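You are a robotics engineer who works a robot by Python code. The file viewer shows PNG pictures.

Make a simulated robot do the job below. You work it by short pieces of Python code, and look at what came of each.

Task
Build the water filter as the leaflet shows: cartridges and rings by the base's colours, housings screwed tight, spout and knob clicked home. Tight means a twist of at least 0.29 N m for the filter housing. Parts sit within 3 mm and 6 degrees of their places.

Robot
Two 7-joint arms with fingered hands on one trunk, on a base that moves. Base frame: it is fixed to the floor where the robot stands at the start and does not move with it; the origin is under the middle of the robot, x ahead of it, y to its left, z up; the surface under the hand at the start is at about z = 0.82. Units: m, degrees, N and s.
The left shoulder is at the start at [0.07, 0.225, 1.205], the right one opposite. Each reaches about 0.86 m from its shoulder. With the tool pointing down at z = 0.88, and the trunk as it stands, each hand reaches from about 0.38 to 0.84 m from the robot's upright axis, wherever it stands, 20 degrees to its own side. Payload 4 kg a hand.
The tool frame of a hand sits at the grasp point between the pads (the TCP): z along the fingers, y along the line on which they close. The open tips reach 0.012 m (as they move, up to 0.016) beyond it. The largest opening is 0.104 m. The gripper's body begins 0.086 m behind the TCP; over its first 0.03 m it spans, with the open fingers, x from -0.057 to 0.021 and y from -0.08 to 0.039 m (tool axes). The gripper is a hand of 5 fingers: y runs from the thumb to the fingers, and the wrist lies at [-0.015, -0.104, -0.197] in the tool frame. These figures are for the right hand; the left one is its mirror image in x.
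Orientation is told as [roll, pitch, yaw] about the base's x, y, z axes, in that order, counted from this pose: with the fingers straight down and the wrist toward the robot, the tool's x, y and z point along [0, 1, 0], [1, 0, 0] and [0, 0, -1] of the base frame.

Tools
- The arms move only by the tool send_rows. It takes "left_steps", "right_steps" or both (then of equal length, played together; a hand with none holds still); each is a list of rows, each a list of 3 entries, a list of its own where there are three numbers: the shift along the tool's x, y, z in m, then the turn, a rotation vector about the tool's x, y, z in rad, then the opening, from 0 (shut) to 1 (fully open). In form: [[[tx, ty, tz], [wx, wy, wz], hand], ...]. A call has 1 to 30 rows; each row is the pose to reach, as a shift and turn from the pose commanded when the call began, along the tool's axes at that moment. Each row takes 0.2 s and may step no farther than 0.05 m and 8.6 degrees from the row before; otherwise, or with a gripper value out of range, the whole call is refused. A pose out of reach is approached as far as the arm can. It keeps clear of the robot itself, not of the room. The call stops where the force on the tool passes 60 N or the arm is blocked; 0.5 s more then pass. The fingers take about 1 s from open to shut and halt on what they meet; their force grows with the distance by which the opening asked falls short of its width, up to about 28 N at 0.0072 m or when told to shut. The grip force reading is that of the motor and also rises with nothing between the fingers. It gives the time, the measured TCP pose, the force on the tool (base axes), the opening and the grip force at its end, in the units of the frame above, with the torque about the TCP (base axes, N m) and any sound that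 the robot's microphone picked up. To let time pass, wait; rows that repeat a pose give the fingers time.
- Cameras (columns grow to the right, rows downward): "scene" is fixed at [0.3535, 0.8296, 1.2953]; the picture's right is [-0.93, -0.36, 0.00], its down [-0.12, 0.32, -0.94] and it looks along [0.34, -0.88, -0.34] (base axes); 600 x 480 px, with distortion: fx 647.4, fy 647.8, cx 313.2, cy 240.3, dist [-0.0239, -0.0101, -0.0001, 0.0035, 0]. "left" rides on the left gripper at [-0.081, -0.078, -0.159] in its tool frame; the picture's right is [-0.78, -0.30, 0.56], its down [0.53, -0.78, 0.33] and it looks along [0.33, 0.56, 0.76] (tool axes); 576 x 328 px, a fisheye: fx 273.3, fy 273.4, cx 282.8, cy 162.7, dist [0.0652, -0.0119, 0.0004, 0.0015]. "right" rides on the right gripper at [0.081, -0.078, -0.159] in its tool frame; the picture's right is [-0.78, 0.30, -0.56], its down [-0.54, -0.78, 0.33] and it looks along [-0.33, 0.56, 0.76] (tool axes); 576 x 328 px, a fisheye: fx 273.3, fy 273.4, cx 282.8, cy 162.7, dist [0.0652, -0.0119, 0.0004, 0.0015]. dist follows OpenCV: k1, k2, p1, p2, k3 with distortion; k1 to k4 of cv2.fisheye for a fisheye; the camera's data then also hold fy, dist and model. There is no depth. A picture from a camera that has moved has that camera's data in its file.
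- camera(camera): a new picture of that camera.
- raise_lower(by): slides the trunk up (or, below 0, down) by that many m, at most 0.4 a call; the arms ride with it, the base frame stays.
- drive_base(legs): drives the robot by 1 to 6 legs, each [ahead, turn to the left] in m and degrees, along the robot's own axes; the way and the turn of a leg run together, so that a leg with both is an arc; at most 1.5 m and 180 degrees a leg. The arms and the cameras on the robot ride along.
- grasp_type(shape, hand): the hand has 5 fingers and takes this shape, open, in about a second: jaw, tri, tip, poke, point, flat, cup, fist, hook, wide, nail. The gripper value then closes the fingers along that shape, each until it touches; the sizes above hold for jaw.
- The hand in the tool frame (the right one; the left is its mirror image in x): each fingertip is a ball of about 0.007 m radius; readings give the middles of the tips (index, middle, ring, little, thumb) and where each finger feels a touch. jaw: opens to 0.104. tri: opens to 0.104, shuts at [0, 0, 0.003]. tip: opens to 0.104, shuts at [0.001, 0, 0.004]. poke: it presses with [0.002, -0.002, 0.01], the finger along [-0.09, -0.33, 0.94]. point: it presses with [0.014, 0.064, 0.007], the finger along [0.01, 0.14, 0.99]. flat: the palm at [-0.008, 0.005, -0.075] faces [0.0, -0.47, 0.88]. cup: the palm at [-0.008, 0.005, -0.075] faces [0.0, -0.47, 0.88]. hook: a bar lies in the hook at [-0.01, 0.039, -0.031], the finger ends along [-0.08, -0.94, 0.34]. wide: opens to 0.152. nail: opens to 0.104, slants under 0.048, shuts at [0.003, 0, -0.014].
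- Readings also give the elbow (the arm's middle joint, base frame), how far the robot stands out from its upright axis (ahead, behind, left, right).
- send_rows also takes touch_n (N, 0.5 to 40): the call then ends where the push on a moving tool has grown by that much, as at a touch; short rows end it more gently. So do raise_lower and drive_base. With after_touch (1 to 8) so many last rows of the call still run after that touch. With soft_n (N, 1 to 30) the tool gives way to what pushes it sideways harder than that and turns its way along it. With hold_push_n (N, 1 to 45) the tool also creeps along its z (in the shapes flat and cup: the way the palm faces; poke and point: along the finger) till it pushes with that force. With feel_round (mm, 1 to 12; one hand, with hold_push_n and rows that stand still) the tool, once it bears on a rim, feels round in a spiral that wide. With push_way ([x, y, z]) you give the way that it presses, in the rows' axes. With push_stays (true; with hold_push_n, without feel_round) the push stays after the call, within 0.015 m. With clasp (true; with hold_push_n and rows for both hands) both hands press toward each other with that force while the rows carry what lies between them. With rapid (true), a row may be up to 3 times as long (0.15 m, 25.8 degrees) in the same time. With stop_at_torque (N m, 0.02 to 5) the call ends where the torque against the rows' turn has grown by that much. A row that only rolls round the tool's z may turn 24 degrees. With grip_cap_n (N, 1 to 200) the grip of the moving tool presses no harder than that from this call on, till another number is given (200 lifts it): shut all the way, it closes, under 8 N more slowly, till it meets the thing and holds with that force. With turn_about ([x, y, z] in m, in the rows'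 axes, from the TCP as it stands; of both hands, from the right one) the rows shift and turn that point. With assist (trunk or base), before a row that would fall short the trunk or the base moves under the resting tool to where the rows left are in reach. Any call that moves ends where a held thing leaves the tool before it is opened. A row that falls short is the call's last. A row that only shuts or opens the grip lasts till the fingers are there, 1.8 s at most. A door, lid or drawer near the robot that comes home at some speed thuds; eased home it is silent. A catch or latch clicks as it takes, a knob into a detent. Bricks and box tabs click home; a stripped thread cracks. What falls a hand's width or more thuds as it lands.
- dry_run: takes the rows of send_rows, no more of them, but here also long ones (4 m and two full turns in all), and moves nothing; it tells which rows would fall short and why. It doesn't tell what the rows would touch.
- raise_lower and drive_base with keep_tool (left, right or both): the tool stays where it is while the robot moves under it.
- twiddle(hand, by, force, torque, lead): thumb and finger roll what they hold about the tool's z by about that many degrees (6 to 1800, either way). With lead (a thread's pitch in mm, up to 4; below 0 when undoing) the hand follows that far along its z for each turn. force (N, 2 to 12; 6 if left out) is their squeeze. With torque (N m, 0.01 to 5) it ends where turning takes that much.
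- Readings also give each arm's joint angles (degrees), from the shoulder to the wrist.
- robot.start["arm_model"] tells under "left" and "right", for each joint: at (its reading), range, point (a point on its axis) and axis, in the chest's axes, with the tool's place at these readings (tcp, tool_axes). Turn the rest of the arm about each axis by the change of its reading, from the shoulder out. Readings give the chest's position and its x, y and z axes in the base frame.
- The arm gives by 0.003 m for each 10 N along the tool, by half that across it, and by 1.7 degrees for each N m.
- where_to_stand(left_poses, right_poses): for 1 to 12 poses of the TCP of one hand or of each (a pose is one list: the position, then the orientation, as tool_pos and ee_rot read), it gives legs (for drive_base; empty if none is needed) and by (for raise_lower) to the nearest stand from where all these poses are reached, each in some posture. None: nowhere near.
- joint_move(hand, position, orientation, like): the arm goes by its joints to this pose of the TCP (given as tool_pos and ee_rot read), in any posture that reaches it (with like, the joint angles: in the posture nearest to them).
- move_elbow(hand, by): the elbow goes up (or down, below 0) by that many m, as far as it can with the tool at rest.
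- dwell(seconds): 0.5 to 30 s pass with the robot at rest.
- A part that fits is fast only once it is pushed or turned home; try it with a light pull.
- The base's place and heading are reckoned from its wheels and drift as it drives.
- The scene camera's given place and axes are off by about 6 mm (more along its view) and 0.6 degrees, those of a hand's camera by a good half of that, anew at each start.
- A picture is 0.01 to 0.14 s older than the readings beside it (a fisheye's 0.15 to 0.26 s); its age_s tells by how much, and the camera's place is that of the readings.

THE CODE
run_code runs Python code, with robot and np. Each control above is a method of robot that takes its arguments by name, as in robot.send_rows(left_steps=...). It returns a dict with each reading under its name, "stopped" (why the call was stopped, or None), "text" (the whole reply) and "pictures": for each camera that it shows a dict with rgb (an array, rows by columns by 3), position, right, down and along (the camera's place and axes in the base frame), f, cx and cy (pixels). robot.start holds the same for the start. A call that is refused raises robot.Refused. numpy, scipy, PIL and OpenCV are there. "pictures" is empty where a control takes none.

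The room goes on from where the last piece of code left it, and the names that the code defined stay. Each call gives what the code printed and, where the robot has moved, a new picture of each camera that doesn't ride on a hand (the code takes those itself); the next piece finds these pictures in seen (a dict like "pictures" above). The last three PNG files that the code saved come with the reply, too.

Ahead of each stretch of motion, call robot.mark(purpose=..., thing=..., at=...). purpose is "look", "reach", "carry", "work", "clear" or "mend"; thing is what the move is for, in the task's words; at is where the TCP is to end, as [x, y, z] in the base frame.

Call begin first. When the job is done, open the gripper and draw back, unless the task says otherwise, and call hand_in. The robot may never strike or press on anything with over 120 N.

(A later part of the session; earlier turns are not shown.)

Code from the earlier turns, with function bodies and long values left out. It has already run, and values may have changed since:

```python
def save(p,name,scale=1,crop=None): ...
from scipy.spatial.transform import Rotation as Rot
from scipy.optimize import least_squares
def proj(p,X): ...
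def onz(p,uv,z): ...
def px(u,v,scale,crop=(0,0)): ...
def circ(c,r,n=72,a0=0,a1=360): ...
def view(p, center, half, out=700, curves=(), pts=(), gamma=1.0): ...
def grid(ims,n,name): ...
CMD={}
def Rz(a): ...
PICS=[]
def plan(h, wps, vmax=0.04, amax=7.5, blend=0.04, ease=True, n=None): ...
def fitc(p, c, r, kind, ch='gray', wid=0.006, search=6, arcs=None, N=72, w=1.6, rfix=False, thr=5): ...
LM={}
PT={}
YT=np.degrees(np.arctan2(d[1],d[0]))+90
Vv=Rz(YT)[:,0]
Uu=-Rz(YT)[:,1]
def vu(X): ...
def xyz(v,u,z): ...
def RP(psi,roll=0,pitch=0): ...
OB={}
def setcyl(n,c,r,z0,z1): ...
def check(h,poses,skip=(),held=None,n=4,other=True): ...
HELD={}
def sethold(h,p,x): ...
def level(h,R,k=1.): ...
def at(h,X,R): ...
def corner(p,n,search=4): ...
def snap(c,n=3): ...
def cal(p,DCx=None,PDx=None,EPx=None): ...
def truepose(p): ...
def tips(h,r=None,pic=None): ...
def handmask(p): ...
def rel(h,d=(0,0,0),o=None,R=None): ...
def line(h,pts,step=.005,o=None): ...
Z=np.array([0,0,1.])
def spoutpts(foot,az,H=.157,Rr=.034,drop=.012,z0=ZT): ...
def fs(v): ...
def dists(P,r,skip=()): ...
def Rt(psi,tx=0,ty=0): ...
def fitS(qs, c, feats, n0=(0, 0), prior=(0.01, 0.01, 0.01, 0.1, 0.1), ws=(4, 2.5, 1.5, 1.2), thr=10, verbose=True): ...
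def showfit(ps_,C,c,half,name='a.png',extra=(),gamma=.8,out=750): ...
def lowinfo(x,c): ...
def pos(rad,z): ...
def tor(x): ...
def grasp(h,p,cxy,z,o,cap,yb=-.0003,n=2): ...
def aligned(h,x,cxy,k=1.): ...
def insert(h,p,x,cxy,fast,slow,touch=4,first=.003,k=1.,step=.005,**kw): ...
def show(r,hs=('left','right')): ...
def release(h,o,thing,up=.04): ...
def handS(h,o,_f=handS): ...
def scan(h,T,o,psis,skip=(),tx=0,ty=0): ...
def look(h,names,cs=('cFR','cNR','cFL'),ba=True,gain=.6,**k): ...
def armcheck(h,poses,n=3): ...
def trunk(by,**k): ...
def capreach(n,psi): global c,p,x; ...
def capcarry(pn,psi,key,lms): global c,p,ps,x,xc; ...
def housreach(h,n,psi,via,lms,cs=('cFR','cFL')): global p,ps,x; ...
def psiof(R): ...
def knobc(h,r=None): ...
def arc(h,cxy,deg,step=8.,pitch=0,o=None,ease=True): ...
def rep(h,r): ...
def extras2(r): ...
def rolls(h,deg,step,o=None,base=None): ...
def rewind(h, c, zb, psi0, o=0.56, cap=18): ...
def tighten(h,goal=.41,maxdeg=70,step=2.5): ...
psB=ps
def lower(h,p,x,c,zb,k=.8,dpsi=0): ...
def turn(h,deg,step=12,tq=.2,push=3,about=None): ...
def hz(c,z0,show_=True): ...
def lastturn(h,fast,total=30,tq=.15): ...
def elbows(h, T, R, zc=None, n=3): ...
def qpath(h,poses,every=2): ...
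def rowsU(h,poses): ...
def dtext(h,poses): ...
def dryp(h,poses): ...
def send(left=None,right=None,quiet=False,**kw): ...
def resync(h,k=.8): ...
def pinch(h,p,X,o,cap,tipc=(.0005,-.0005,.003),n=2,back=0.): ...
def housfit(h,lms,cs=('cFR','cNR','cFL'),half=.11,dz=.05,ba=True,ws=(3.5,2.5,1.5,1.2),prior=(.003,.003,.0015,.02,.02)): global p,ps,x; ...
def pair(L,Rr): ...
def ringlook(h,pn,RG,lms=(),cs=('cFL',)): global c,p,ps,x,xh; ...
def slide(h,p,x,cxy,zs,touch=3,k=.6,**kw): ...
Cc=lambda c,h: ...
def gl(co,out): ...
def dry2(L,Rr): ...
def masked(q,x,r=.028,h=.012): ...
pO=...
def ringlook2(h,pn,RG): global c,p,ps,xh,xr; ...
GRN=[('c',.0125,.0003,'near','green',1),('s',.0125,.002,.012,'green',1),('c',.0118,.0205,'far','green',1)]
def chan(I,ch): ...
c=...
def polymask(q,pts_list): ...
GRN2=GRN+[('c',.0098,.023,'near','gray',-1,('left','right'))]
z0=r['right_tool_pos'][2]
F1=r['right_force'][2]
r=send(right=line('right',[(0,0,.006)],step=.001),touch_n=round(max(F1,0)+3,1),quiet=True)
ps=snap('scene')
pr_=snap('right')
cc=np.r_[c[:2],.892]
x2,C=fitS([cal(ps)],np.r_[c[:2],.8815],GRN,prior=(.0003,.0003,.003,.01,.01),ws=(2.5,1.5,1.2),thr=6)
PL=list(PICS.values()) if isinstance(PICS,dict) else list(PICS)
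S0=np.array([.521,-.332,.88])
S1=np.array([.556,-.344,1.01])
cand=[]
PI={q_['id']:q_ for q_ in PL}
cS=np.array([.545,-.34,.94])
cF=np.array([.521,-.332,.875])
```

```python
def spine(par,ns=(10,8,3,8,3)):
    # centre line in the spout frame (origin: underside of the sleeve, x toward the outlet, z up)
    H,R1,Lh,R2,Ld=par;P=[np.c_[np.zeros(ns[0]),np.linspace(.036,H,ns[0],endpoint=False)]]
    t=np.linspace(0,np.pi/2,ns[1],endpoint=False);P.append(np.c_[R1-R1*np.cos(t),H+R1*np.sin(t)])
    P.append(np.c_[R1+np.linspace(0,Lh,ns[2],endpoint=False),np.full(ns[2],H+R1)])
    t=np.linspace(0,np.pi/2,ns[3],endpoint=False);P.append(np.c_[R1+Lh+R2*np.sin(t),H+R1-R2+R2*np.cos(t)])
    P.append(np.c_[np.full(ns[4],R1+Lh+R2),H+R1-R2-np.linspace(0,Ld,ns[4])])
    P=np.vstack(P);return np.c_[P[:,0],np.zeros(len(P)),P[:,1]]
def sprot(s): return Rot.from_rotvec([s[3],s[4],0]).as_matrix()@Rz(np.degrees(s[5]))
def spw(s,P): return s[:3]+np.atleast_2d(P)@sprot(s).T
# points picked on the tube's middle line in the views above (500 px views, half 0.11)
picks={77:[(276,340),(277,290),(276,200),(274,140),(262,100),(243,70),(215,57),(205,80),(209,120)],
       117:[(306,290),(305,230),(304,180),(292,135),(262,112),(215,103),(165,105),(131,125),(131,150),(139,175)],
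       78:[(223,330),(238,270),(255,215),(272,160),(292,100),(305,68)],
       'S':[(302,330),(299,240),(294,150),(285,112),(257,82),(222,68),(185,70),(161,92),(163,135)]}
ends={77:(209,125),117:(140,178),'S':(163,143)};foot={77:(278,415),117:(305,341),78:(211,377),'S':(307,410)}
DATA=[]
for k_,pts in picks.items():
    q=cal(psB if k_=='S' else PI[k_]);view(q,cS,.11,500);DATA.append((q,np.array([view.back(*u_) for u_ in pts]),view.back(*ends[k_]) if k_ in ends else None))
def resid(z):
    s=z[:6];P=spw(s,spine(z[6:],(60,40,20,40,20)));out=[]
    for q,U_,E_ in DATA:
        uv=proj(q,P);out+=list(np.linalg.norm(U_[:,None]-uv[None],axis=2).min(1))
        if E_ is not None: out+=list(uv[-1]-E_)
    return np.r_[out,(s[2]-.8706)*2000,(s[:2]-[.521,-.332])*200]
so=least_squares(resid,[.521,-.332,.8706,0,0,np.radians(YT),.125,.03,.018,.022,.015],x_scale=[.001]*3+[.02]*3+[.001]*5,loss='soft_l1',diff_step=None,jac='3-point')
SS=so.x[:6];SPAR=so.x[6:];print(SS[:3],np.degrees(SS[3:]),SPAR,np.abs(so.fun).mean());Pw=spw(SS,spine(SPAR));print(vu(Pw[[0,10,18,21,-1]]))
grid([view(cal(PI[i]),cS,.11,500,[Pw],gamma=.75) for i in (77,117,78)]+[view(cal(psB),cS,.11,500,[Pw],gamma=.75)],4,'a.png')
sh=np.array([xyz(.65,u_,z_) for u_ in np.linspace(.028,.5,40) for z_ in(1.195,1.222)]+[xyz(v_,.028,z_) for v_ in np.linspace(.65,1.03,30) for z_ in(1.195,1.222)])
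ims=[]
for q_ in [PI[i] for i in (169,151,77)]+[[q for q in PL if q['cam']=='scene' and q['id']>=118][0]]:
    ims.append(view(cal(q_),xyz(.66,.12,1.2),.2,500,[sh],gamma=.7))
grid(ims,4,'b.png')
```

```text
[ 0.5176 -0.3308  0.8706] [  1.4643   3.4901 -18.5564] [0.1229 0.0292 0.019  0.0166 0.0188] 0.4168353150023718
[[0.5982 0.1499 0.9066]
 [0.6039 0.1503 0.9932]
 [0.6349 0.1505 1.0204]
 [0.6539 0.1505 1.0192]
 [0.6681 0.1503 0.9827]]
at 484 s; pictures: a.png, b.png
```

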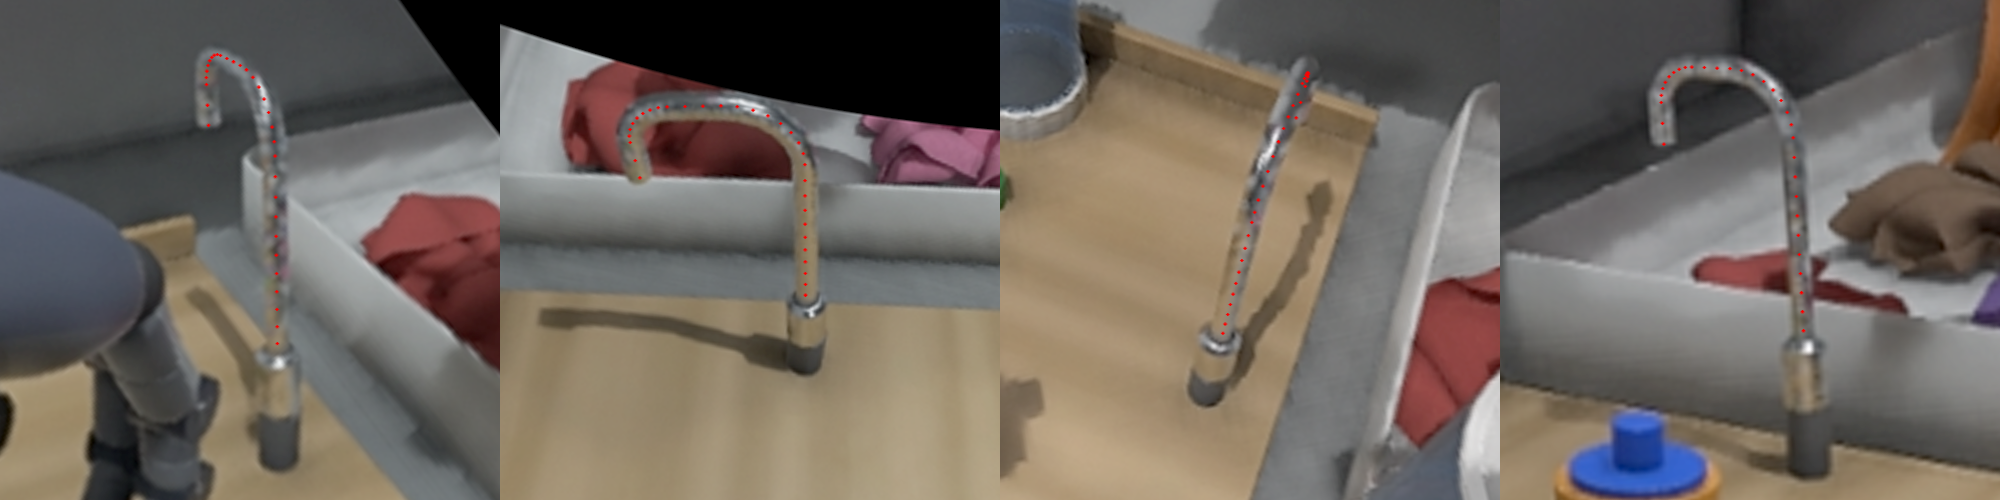

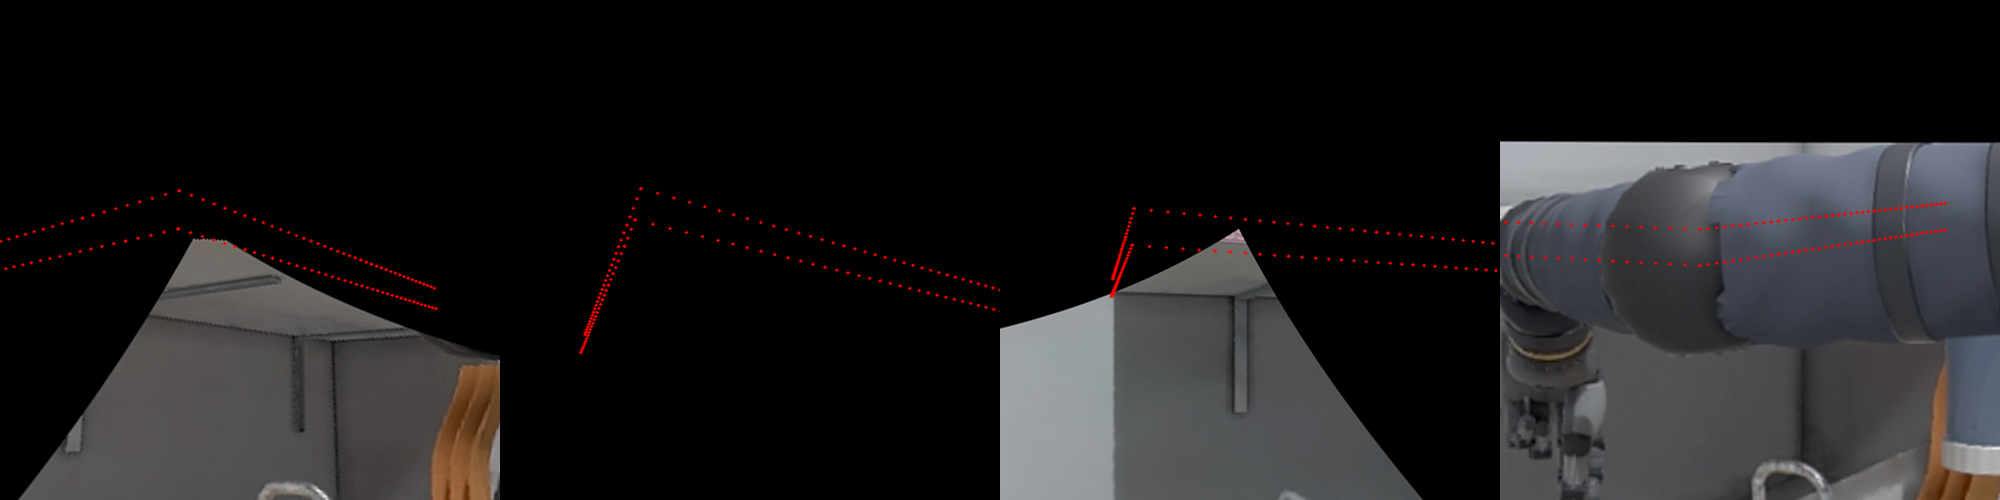

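```python
OB['spout']=('p',np.vstack([spw(SS,np.c_[np.zeros(12),np.zeros(12),np.linspace(-.03,.036,12)]),spw(SS,spine(SPAR,(20,10,4,8,4)))]),.006)
q=cal(pr_);Tq,Rq=truepose(pr_);camT=Rq.T@(q['position']-Tq);camA=Rq.T@np.stack([q['right'],q['down'],q['along']],1)
def vcam(T,R):
    z=dict(q);z['position']=T+R@camT;z['right'],z['down'],z['along']=(R@camA).T;return z
XHo=np.r_[LM['hole']['c'][:2],.895];a=CMD['right'][0].copy()
for (v_,u_,z_) in ((.44,.20,.97),(.42,.28,1.02),(.44,.12,.93),(.45,.16,.95)):
    for psi,ty in ((-15,0),(-15,25),(-30,25),(0,25),(-10,35)):
        T=xyz(v_,u_,z_);R=Rt(psi,0,ty);uv=proj(vcam(T,R),XHo)[0]
        t=dtext('right',[(a+.04*Z+.01*Uu,CMD['right'][1],.4),(T,R,.5)]).split('\n')[0]
        print((v_,u_,z_),psi,ty,'hole px',uv.round(0),t[:90])
```

```text
(0.44, 0.2, 0.97) -15 0 hole px [-58.  64.] right hand would fall short: row 2 (row 2: joint 4 at its end (1 is at the shoulder); shor
(0.44, 0.2, 0.97) -15 25 hole px [ 13. 152.] right hand would fall short: row 2 (row 2: joint 4 at its end (1 is at the shoulder); shor
(0.44, 0.2, 0.97) -30 25 hole px [-17. 215.] right hand would fall short: row 2 (row 2: joint 4 at its end (1 is at the shoulder); shor
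(0.44, 0.2, 0.97) 0 25 hole px [ 55. 104.] right hand would fall short: row 2 (row 2: joint 4 at its end (1 is at the shoulder); shor
(0.44, 0.2, 0.97) -10 35 hole px [ 54. 163.] right hand would fall short: row 2 (row 2: joint 4 at its end (1 is at the shoulder); shor
(0.42, 0.28, 1.02) -15 0 hole px [-78.  59.] right hand would fall short: row 2 (row 2: joint 4 at its end (1 is at the shoulder); shor
(0.42, 0.28, 1.02) -15 25 hole px [  3. 154.] right hand would fall short: row 2 (row 2: joint 4 at its end (1 is at the shoulder); shor
(0.42, 0.28, 1.02) -30 25 hole px [-30. 218.] right hand would fall short: row 2 (row 2: joint 4 at its end (1 is at the shoulder); shor
(0.42, 0.28, 1.02) 0 25 hole px [ 47. 104.] right hand would fall short: row 2 (row 2: joint 4 at its end (1 is at the shoulder); shor
(0.42, 0.28, 1.02) -10 35 hole px [ 47. 165.] right hand would fall short: row 2 (row 2: joint 4 at its end (1 is at the shoulder); shor
(0.44, 0.12, 0.93) -15 0 hole px [-8. 60.] right hand would fall short: row 2 (row 2: joint 4 at its end (1 is at the shoulder); shor
(0.44, 0.12, 0.93) -15 25 hole px [ 43. 140.] right hand would fall short: row 2 (row 2: joint 4 at its end (1 is at the shoulder); shor
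(0.44, 0.12, 0.93) -30 25 hole px [ 13. 195.] right hand would fall short: row 2 (row 2: joint 4 at its end (1 is at the shoulder); shor
(0.44, 0.12, 0.93) 0 25 hole px [84. 98.] right hand would fall short: row 2 (row 2: joint 4, 5 at its end (1 is at the shoulder); s
(0.44, 0.12, 0.93) -10 35 hole px [ 77. 150.] right hand would fall short: row 2 (row 2: joint 4, 5 at its end (1 is at the shoulder); s
(0.45, 0.16, 0.95) -15 0 hole px [-43.  71.] right hand would fall short: row 2 (row 2: joint 4 at its end (1 is at the shoulder); shor
(0.45, 0.16, 0.95) -15 25 hole px [ 23. 154.] right hand would fall short: row 2 (row 2: joint 4 at its end (1 is at the shoulder); shor
(0.45, 0.16, 0.95) -30 25 hole px [ -6. 215.] right hand would fall short: row 2 (row 2: joint 4 at its end (1 is at the shoulder); shor
(0.45, 0.16, 0.95) 0 25 hole px [ 63. 107.] right hand would fall short: row 2 (row 2: joint 4 at its end (1 is at the shoulder); shor
(0.45, 0.16, 0.95) -10 35 hole px [ 61. 163.] right hand would fall short: row 2 (row 2: joint 4 at its end (1 is at the shoulder); shor
at 484 s; pictures: scene
```

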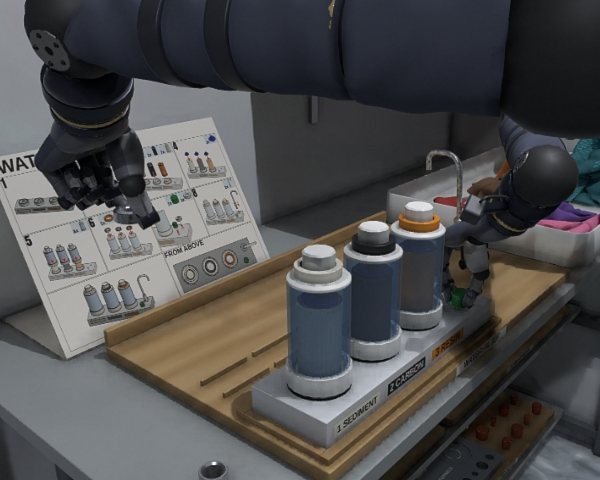

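```python
best=[]
for (v_,u_,z_) in ((.46,.34,1.08),(.42,.36,1.06),(.48,.30,1.10)):
    for psi,ty in ((0,0),(0,30),(15,30),(-10,35),(25,20)):
        T=xyz(v_,u_,z_);R=Rt(psi,0,ty);uv=proj(vcam(T,R),XHo)[0]
        pp=plan('right',[(a+.04*Z+.012*Uu,None,.4),(xyz(.50,-.02,1.04),RP(-12),.45),(xyz(.54,.16,1.11),Rt(psi/2-5,0,ty/3),.5),(T,R,.5)],blend=.05)
        t=dtext('right',pp).split('\n')[0]
        print((v_,u_,z_),psi,ty,'hole px',uv.round(0),t[:110])
        if 'every' in t: check('right',pp[2:],n=3,other=False);armcheck('right',pp)
```

```text
(0.46, 0.34, 1.08) 0 0 hole px [-44.  36.] right hand would fall short: row 13, 14, 15, 16, 17 (row 13: joint 4 at its end (1 is at the shoulder); short 
(0.46, 0.34, 1.08) 0 30 hole px [ 44. 149.] every row is in reach
clearance [('greenS', 51, 'row0', 's16'), ('stem', 63, 'row0', 's16'), ('h3', 63, 'row0', 's19')]
arm [('shelf', 76, 'row4', 's13'), ('h3', 97, 'row0', 's7'), ('h3k', 99, 'row0', 's7')] elbow [-0.111  -0.485   1.2611] q [  90.  126.  -94.  129.  -70.   45. -168.] e 0.0
(0.46, 0.34, 1.08) 15 30 hole px [ 88. 107.] every row is in reach
clearance [('greenS', 51, 'row0', 's16'), ('stem', 63, 'row0', 's16'), ('h3', 63, 'row0', 's19')]
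arm [('shelf', 76, 'row4', 's13'), ('h3', 97, 'row0', 's7'), ('h3k', 99, 'row0', 's7')] elbow [ 0.0314 -0.4572  1.027 ] q [ 167.  139. -124.  122.  -90.  105. -171.] e 0.0057
(0.46, 0.34, 1.08) -10 35 hole px [ 37. 197.] right hand would fall short: row 13 (row 13: joint 4 at its end (1 is at the shoulder); short by 0.039 m and 5
(0.46, 0.34, 1.08) 25 20 hole px [100.  57.] right hand would fall short: row 16, 17 (row 16: joint 7 at its end (1 is at the shoulder); short by 0.027 m a
(0.42, 0.36, 1.06) 0 0 hole px [-33.   4.] right hand would fall short: row 13, 14, 15, 16, 17, 18 (row 13: joint 4 at its end (1 is at the shoulder); sh
(0.42, 0.36, 1.06) 0 30 hole px [ 46. 124.] right hand would fall short: row 13, 14 (row 13: joint 4 at its end (1 is at the shoulder); short by 0.03 m an
(0.42, 0.36, 1.06) 15 30 hole px [95. 85.] right hand would fall short: row 17, 18 (row 17: joint 7 at its end (1 is at the shoulder); short by 0.025 m a
(0.42, 0.36, 1.06) -10 35 hole px [ 34. 172.] right hand would fall short: row 12, 13, 14, 15, 16, 17, 18 (row 12: joint 4 at its end (1 is at the shoulder)
(0.42, 0.36, 1.06) 25 20 hole px [112.  37.] right hand would fall short: row 16, 17, 18 (row 16: joint 7 at its end (1 is at the shoulder); short by 0.026
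(0.48, 0.3, 1.1) 0 0 hole px [-36.  66.] right hand would fall short: row 13, 14, 15, 16 (row 13: joint 4 at its end (1 is at the shoulder); short by 0
(0.48, 0.3, 1.1) 0 30 hole px [ 55. 169.] every row is in reach
clearance [('greenS', 50, 'row0', 's16'), ('stem', 62, 'row0', 's16'), ('h3', 62, 'row0', 's19')]
arm [('shelf', 76, 'row4', 's13'), ('h3', 97, 'row0', 's7'), ('h3k', 98, 'row0', 's7')] elbow [-0.0849 -0.5064  1.2645] q [  90.  120.  -90.  133.  -78.   45. -153.] e 0.0
(0.48, 0.3, 1.1) 15 30 hole px [ 94. 128.] every row is in reach
clearance [('greenS', 50, 'row0', 's16'), ('stem', 62, 'row0', 's16'), ('h3', 62, 'row0', 's19')]
arm [('shelf', 76, 'row4', 's13'), ('h3', 97, 'row0', 's7'), ('h3k', 98, 'row0', 's7')] elbow [-0.0551 -0.5198  1.2041] q [ 115.  116. -106.  125.  -71.   62. -171.] e 0.0001
(0.48, 0.3, 1.1) -10 35 hole px [ 51. 215.] right hand would fall short: row 13 (row 13: joint 4 at its end (1 is at the shoulder); short by 0.038 m and 6
(0.48, 0.3, 1.1) 25 20 hole px [101.  79.] right hand would fall short: row 16 (row 16: joint 7 at its end (1 is at the shoulder); short by 0.003 m and 0
at 484 s; pictures: scene
```

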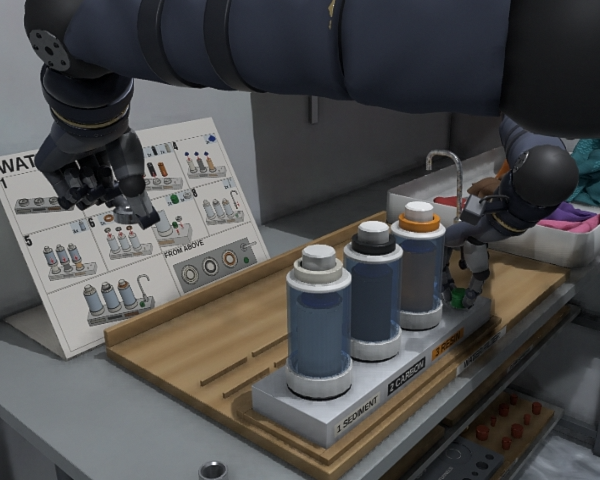

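```python
# how the collar sits in the left hand (still picture)
pl_=snap('left');handmask(pl_);ps=snap('scene');Tl,Rl=truepose(pl_);n=Rl@HELD['left'][1];x0=Tl+Rl@HELD['left'][0]
COL=[('c',.0158,.010,'all','gray',0,('left',)),('c',.0073,.010,'all','gray',0,('left',)),('c',.0158,.0005,'near','gray',0),('s',.0158,.002,.008,'gray',0,('scene','right')),('c',.0158,.010,'far','gray',0,('scene','right'))]
x,C=fitS([cal(pl_),cal(ps)],x0,COL,n0=(-n[1],n[0]),prior=(.002,.002,.0015,.04,.04),ws=(2.5,1.5,1.2),thr=6);print('in tool',Rl.T@(x[:3]-Tl),HELD['left'])
showfit([pl_,ps],C,x[:3]+.005*Z,.035)
```

```text
fitS [0.721  0.3655 1.0978] tilt [ 1.9 -0.6] n ['20/66', '23/38'] med 0.2
in tool [ 0.0014 -0.0011 -0.0067] (array([-0.0003,  0.0021, -0.0063]), array([-0.2605, -0.0035, -0.9655]))
at 484 s; pictures: a.png
```

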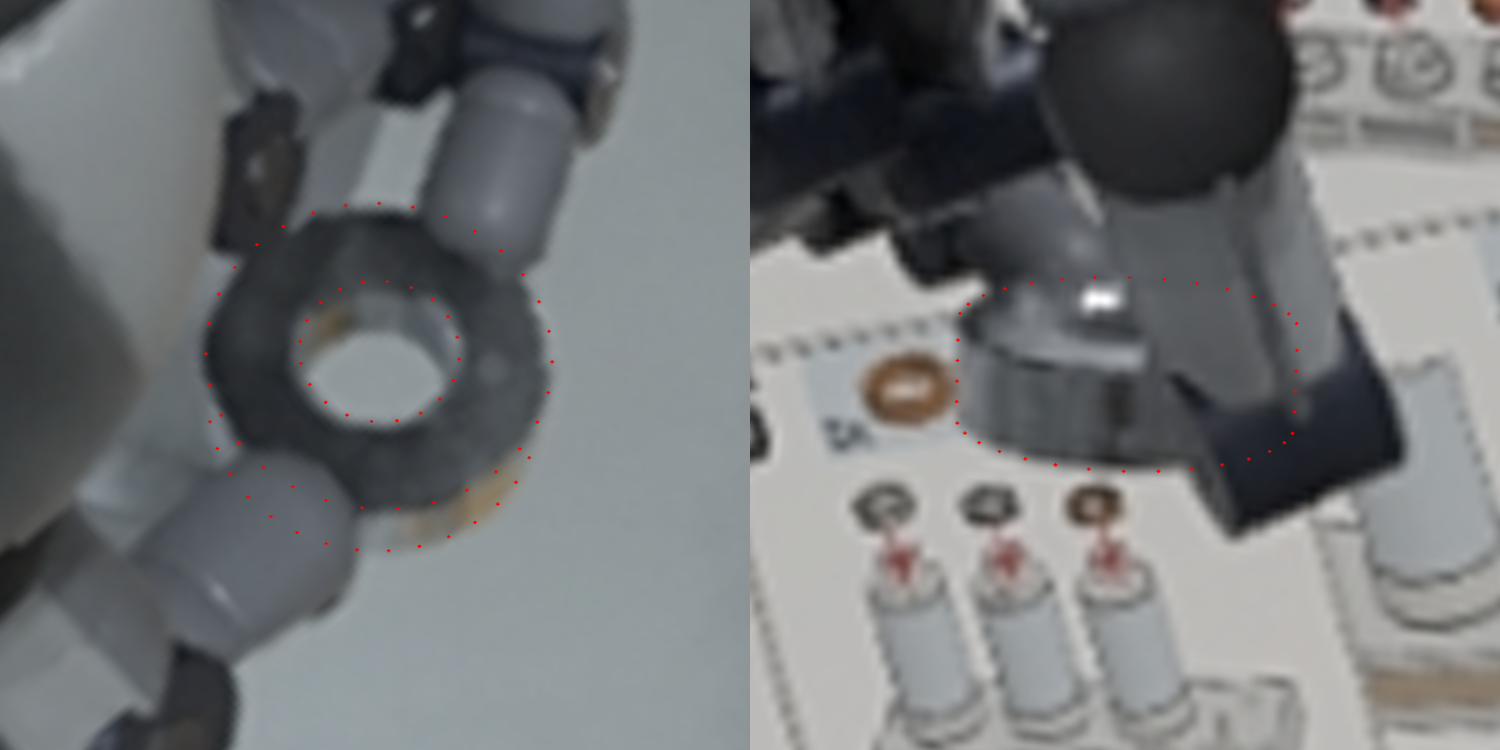

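```python
f=fitc(cal(pl_),x[:3]+.010*Z,.0073,'in+',ch='gray',search=1.5,w=1.5);g=fitc(cal(pl_),x[:3]+.010*Z,.0156,'in-',ch='gray',search=1.5,w=1.5);print(f['c'],f['r'],f['frac'],g['c'],g['r'],g['frac'])
x[:2]=g['c'][:2];x[3:5]*=.5;sethold('left',pl_,x)
resync('left',.7)
a=CMD['left'][0].copy();c=LM['hole']['c'];RHo=level('left',Rt(-147,0,-15));TH=at('left',[c[0],c[1],.8807+.016],RHo)
pl=plan('left',[(xyz(.63,-.40,1.11),Rt(-60,0,-15)),(xyz(.59,-.16,1.08),Rt(-125,0,-15)),(TH+.07*Z+.02*Vv+.02*Uu,RHo),(TH+.02*Z,RHo),(TH,RHo)],blend=.04)
check('left',pl+[(TH-.016*Z,RHo,.4)],n=5,skip=('base',),other=False);armcheck('left',pl+[(TH-.016*Z,RHo,.4)]);print(len(pl))
robot.mark(purpose='clear',thing='green knob',at=xyz(.48,.32,1.10).tolist())
r=send(right=[rel('right',o=.36)],quiet=True);print(r['right_opening'],r.get('right_touch'),r.get('heard'));resync('right',.7)
b=CMD['right'][0].copy();RP_=Rt(3,0,30)
pr=plan('right',[(b+.04*Z+.01*Uu,None,.38),(xyz(.50,-.02,1.04),RP(-12),.45),(xyz(.54,.16,1.11),Rt(-4,0,10),.5),(xyz(.48,.32,1.10),RP_,.5)],blend=.04)
check('right',pr,n=4,other=False);pair(pl,pr);go=dry2(pl+[(TH-.018*Z,RHo,0)],pr)
```

```text
[0.721  0.3654 1.1078] 0.007750641337770941 0.6805555555555556 [0.7203 0.3654 1.1078] 0.01570767235082152 0.6527777777777778
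held (array([ 0.001 , -0.0017, -0.0066]), array([-0.2803,  0.0083, -0.9599]))
resync [-0.41 -0.12 -0.22] [-0.6  1.9  1.1]
clearance [('greenS', 20, 'row22', 's1'), ('h3', 24, 'row23', 's24'), ('h3k', 27, 'row23', 's24'), ('r3', 27, 'row23', 's24'), ('stem', 28, 'row23', 's0')]
arm [('h3k', 23, 'row23', 's4'), ('r3', 34, 'row23', 's4'), ('h2k', 39, 'row23', 's2')] elbow [0.5054 0.1906 1.167 ] q [  74.   11. -102.   67.  116.  -91.  -97.] e 0.0
23
0.0381 None None
resync [ 0.   0.  -0.1] [ 1.5 -0.2 -0.2]
clearance [('greenS', 6, 'row0', 's16'), ('stem', 19, 'row0', 's16'), ('h3', 21, 'row0', 's23'), ('base', 24, 'row0', 's16')]
hands apart 291 row 7
dry2: ['every row is in reach']
at 485 s; pictures: scene
```

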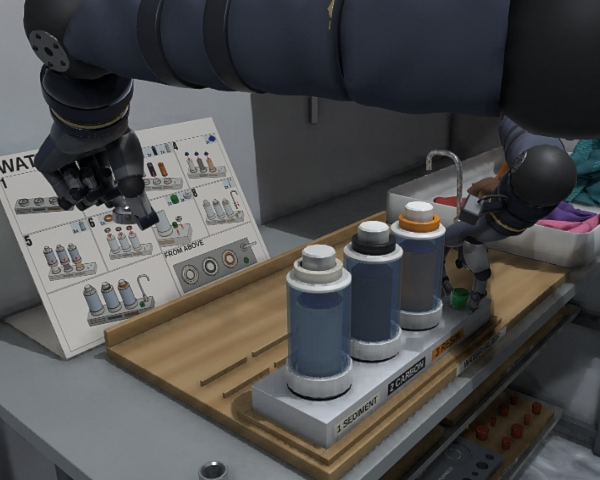

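```python
robot.mark(purpose='carry',thing='chrome collar (left hand); the right hand draws back',at=[*c[:2].tolist(),.875])
r=send(left=pl,right=pr)
p=look('left',[]);pq=snap('right');handmask(pq);ps=snap('scene');T,R=truepose(p);x0=T+R@HELD['left'][0];print(x0)
Hc=circ(LM['hole']['c'],.0068,20)
grid([view(cal(q_),np.r_[c[:2],.892],.04,500,[Hc,Cc(x0,.01)+[0,0,x0[2]-.8406]],gamma=.75) for q_ in (p,pq,ps)],3,'a.png');save(p,'b.png',2);save(pq,'c.png',2)
```

```text
left pos [0.5027, -0.0375, 0.8934] cmd [ 0.5043 -0.0342  0.8907] rot [-16.2, -0.5, -165.4] F [0.0, -0.8, 0.2] Tq [-0.01, 0.01, 0.03] open 0.0241 grip 7.1 q [74.6, 11.9, -100.3, 70.0, 116.1, -91.5, -94.3] elb [0.5093, 0.1952, 1.1725]
right pos [0.3514, -0.4547, 1.0987] cmd [ 0.3538 -0.4556  1.1   ] rot [30.1, 0.1, -15.8] F [-0.6, -0.6, 0.3] Tq [0.0, 0.01, 0.0] open 0.0508 grip 0.2 q [118.5, 123.4, -106.4, 129.1, -80.3, 62.4, -158.7] elb [-0.0767, -0.4969, 1.1775]
t 490.4 stopped None {'left_touch': [[-0.002, 0.0139, -0.0123], None, None, None, [0.0006, -0.0158, -0.0111]], "left joints allow a turn about the tool's z of": [90.0, -240.0], "right joints allow a turn about the tool's z of": [350.0, -10.0]}
true-cmd [-2.  -2.6  2.6] [-0.17  0.03  0.08] PD [0. 0. 0. 0. 0. 0.]
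[ 0.5047 -0.0391  0.8993]
at 491 s; pictures: scene, a.png, b.png, c.png
```

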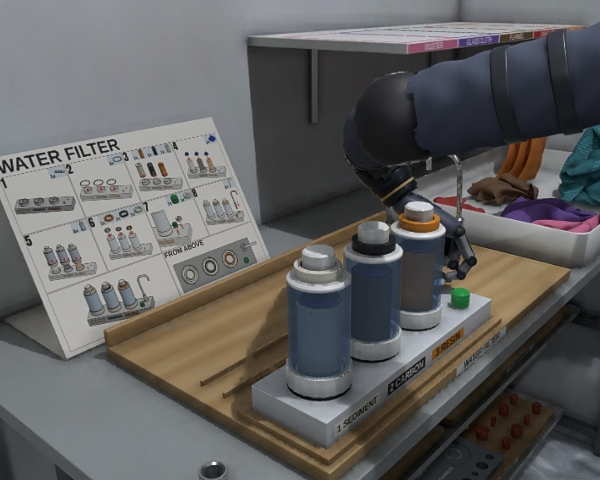

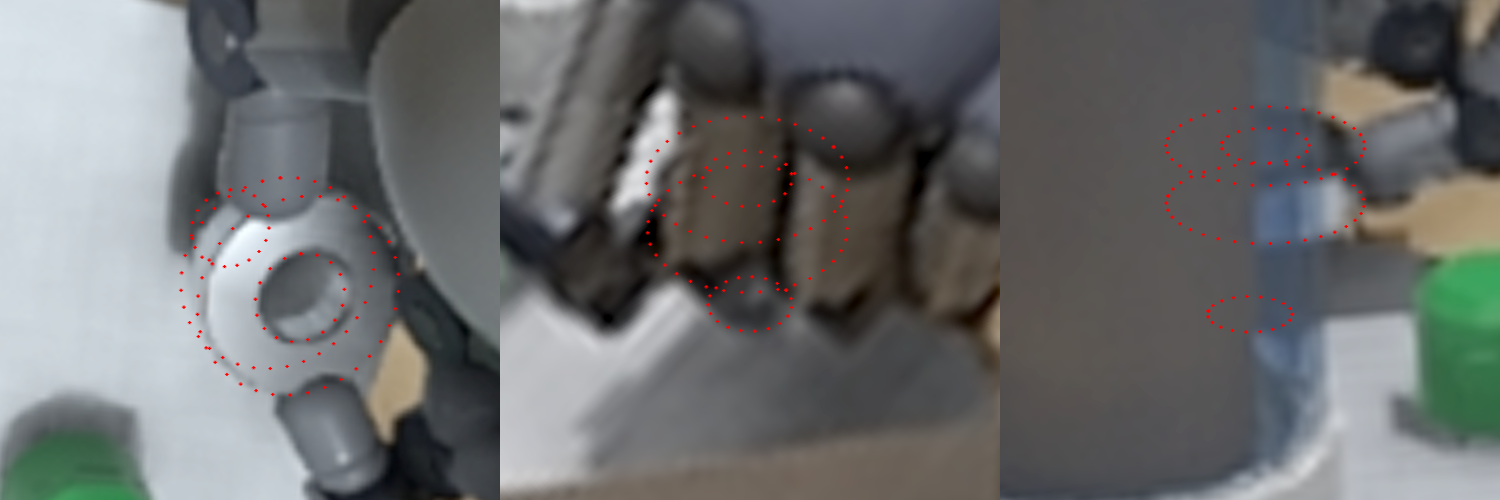

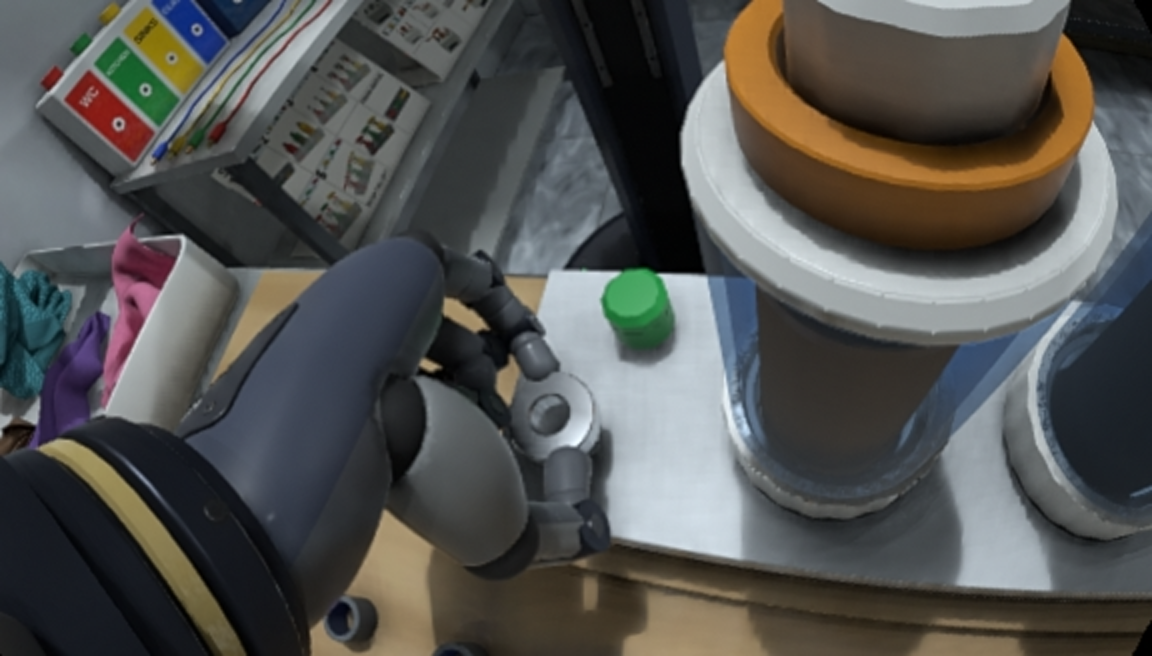

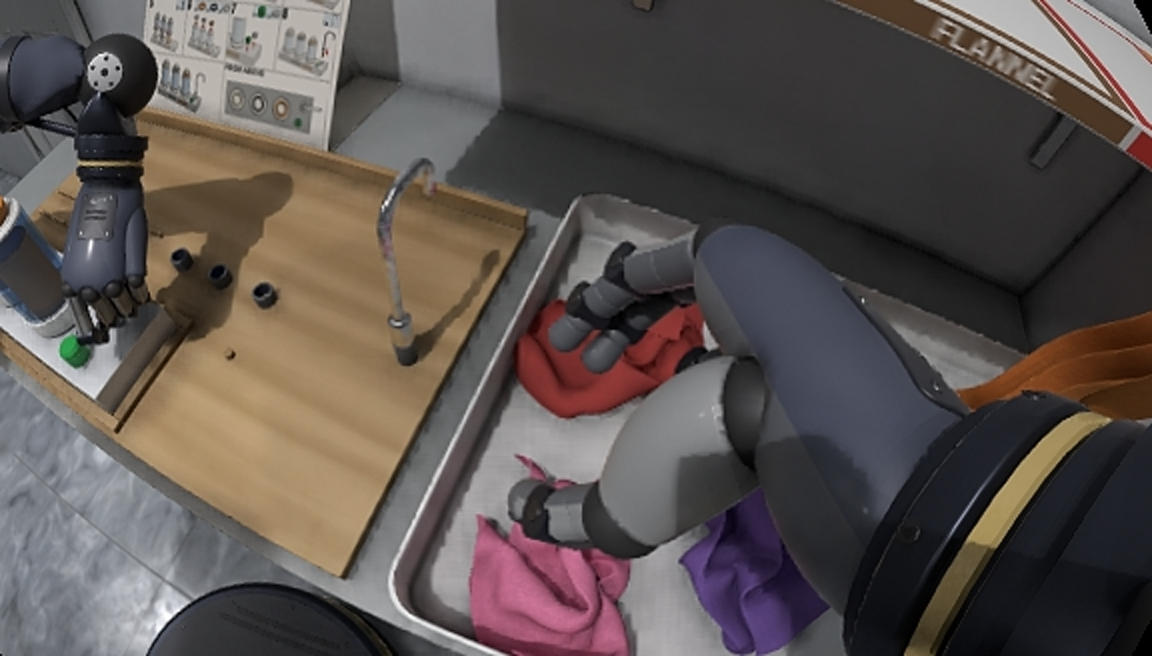

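```python
qL=cal(p);print(qL['position'])
xk,Ck=fitS([qL],np.r_[PT['stem'][:2],.8825],GRN2,prior=(.003,.003,1e-5,1e-5,1e-5),ws=(3,2,1.5,1.2));print('knob off',(xk[:2]-PT['stem'][:2])*1000)
BAND=[('c',.0378,.0005,'near','gray',0),('s',.0352,.04,.11,'blue',1),('c',.0352,.1235,'near','red',1)]
for pn in('p3','p2'):
    xb,Cb=fitS([qL],np.r_[LM[pn]['c'][:2],.8852],BAND,prior=(.003,.003,.003,1e-5,1e-5),ws=(4,3,2,1.2));print(pn,(xb[:3]-np.r_[LM[pn]['c'][:2],.8852])*1000)
    if pn=='p3': Cb3=Cb
print('corner',corner(p,'cNR'))
uv=px(550.5,271,2);print('corner by eye',(onz(qL,uv,.8807)[0]-PT['cNR'])*1000)
e1=np.array([PT['cNR']+(PT['cFR']-PT['cNR'])*t for t in np.linspace(0,1,25)]+[PT['cFR']+(PT['cFL']-PT['cFR'])*t for t in np.linspace(0,.6,50)]+[PT['cNR']+(PT['cFL']-PT['cFR'])*t for t in np.linspace(0,.3,25)])
f=fitc(qL,x0+.010*Z,.0073,'in-',ch='gray',search=1.5,w=1.5);print('collar hole',f['c'],f['r'],f['frac'])
grid([view(qL,xyz(.475,-.16,.881),.085,900,[Ck[0],Cb3[0],e1,circ(f['c'],f['r'],20)],gamma=.8)],1,'a.png')
```

```text
[0.5736 0.018  1.073 ]
fitS [ 0.4611 -0.007   0.8825] tilt [-0. -0.] n ['29/41'] med 0.32
knob off [-1.1931 -1.2839]
fitS [0.5137 0.0551 0.8842] tilt [0. 0.] n ['72/104'] med 0.22
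p3 [-0.7965 -0.7349 -0.9977]
fitS [0.5456 0.1488 0.8865] tilt [-0. -0.] n ['28/104'] med 0.23
p2 [-0.6456 -1.8079  1.3172]
corner None
corner by eye [ 0.3584 -1.0633  0.1045]
collar hole [ 0.5046 -0.0403  0.9093] 0.007792955117651174 0.9027777777777778
at 491 s; pictures: a.png
```

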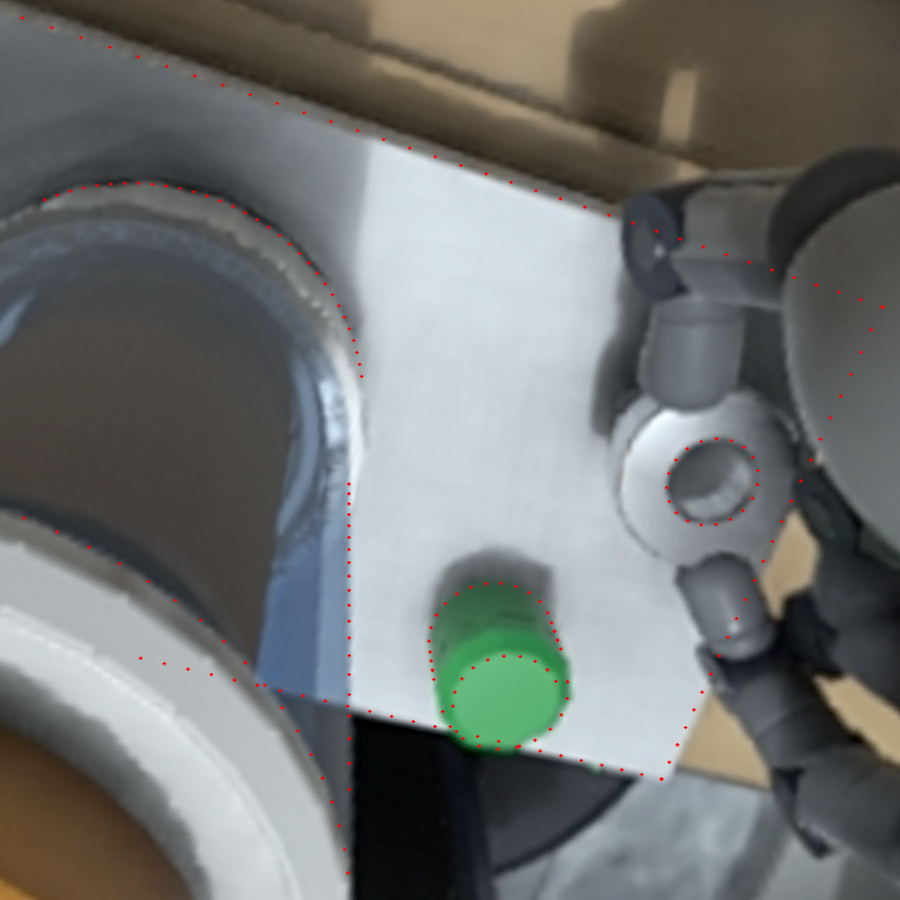

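```python
xc_=np.r_[f['c'][:2],x0[2],0,0]
r=slide('left',p,xc_,np.array([.506,-.0377]),[.002,.007,.012,.015,.0165,.018,.0195,.021,.0225,.024],touch=2.5,k=0.)
p=look('left',[]);qL=cal(p);T,R=truepose(p);x0=T+R@HELD['left'][0];print(x0)
xk,Ck=fitS([qL],np.r_[PT['stem'][:2],.8825],GRN2,prior=(.003,.003,1e-5,1e-5,1e-5),ws=(3,2,1.5,1.2));print('knob off',(xk[:2]-PT['stem'][:2])*1000)
xb,Cb=fitS([qL],np.r_[LM['p3']['c'][:2],.8852],BAND,prior=(.003,.003,.003,1e-5,1e-5),ws=(4,3,2,1.2));print('p3',(xb[:3]-np.r_[LM['p3']['c'][:2],.8852])*1000)
f=fitc(qL,np.r_[x0[:2],.8907],.0075,'in-',ch='gray',search=2,w=1.5);print('collar hole',f['c'],f['r'],f['frac'],'minus hole',(f['c'][:2]-c[:2])*1000)
grid([view(qL,np.r_[c[:2],.886],.025,700,gamma=.9),view(qL,np.r_[c[:2],.886],.025,700,[circ(f['c'],f['r'],24),circ(np.r_[f['c'][:2],.8807],.0068,24)],gamma=.9)],2,'a.png')
```

```text
left pos [0.505, -0.0318, 0.8749] cmd [ 0.505  -0.0318  0.8749] rot [-16.1, -0.4, -165.4] F [-0.5, 0.2, 1.7] Tq [-0.01, -0.03, -0.01] open 0.0236 grip 7.2 q [72.7, 11.6, -100.5, 68.1, 114.5, -90.9, -96.0] elb [0.5045, 0.1955, 1.1645]
t 493.2 stopped stopped in row 9 (left hand): the force on the tool changed by as much as was asked; the commanded pose now lies on the row's line, as far along as the tool got {'left_touch': [[-0.0024, 0.0135, -0.0125], None, None, None, [0.0013, -0.0163, -0.0131]], "left joints allow a turn about the tool's z of": [90.0, -240.0]}
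went down 0.0183 bottom at 0.8809
true-cmd [-0.5 -0.1 -0.2] [-0.04  0.03  0.01] PD [0. 0. 0. 0. 0. 0.]
[ 0.5069 -0.0341  0.8807]
fitS [ 0.4618 -0.0064  0.8825] tilt [-0. -0.] n ['30/41'] med 0.27
knob off [-0.4818 -0.6955]
fitS [0.5139 0.0554 0.8843] tilt [ 0. -0.] n ['84/104'] med 0.24
p3 [-0.6182 -0.3589 -0.8852]
collar hole [ 0.5067 -0.0353  0.8907] 0.007755526982090766 0.9444444444444444 minus hole [0.0102 1.1042]
at 494 s; pictures: scene, a.png
```

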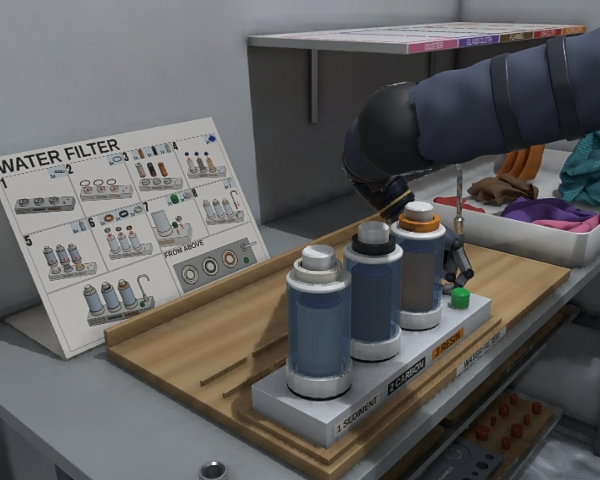

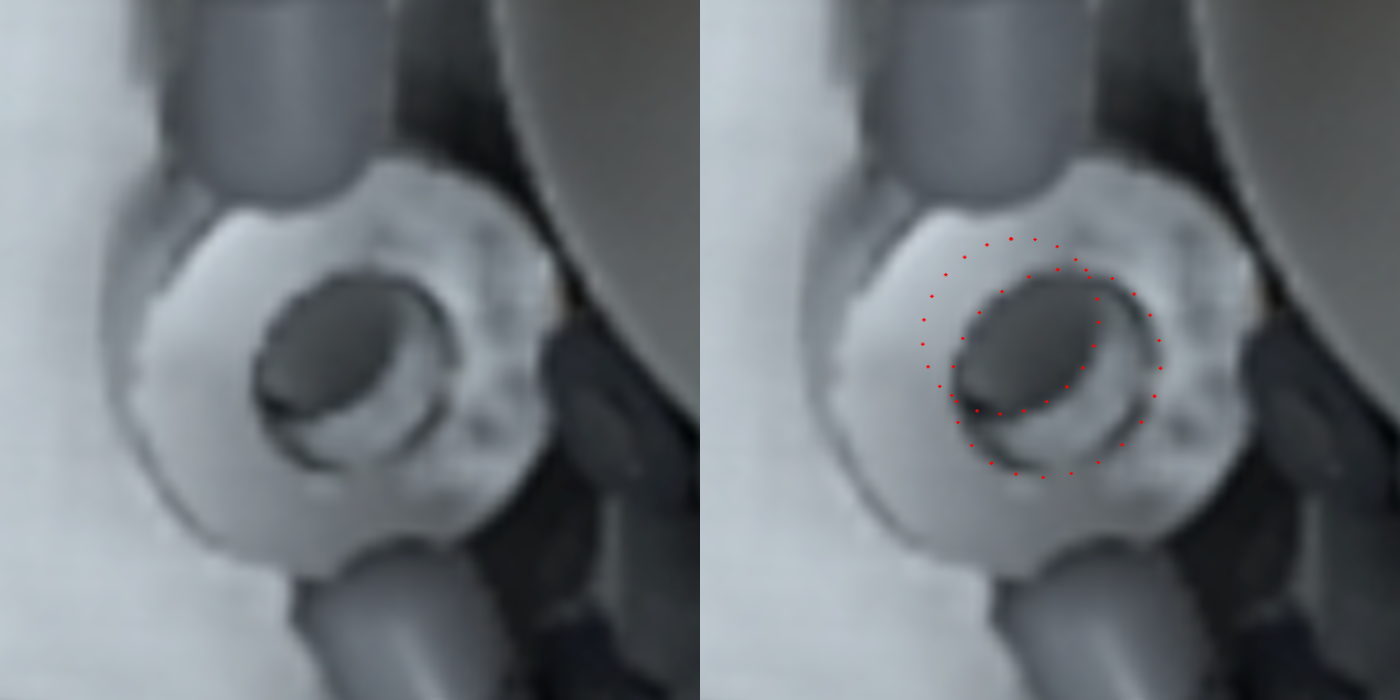

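```python
def collarlook():
    global p,f,qL
    p=look('left',[],gain=0);qL=cal(p);T,R=truepose(p);x0=T+R@HELD['left'][0]
    xk,Ck=fitS([qL],np.r_[PT['stem'][:2],.8825],GRN2,prior=(.003,.003,1e-5,1e-5,1e-5),ws=(3,2,1.5,1.2),verbose=False);print('knob off',(xk[:2]-PT['stem'][:2])*1000)
    xb,Cb=fitS([qL],np.r_[LM['p3']['c'][:2],.8852],BAND,prior=(.003,.003,.003,1e-5,1e-5),ws=(4,3,2,1.2),verbose=False);print('p3',(xb[:3]-np.r_[LM['p3']['c'][:2],.8852])*1000)
    f=fitc(qL,np.r_[c[:2],.8907],.0075,'in-',ch='gray',search=3,w=1.5);print('collar hole',f['c'],f['r'],f['frac'],'minus hole',(f['c'][:2]-c[:2])*1000)
    grid([view(qL,np.r_[c[:2],.886],.025,700,gamma=.9),view(qL,np.r_[c[:2],.886],.025,700,[circ(f['c'],f['r'],24),circ(np.r_[f['c'][:2],.8807],.0068,24)],gamma=.9)],2,'a.png')
print(c)
r=send(left=[rel('left',(0,-.0007,.0005)),rel('left',(-.0001,-.0014,.0005))]);collarlook()
```

```text
[ 0.5067 -0.0365  0.8807]
left pos [0.5044, -0.0335, 0.8753] cmd [ 0.5046 -0.0332  0.8753] rot [-16.2, -0.5, -165.4] F [0.2, -0.5, -0.2] Tq [-0.01, 0.03, 0.04] open 0.0235 grip 7.3 q [72.7, 11.5, -100.4, 67.9, 114.5, -91.0, -96.0] elb [0.5065, 0.1919, 1.166]
t 494.7 stopped None {'left_touch': [[-0.0028, 0.014, -0.0127], None, None, None, [0.0, -0.0159, -0.0138]], "left joints allow a turn about the tool's z of": [90.0, -240.0]}
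true-cmd [ 0.   0.  -0.4] [0.02 0.11 0.01] PD [0. 0. 0. 0. 0. 0.]
knob off [-0.147  -1.0562]
p3 [-0.5277 -0.7187 -1.3612]
collar hole [ 0.5066 -0.0368  0.8907] 0.0077394589331941654 0.9861111111111112 minus hole [-0.1153 -0.3267]
at 495 s; pictures: scene, a.png
```

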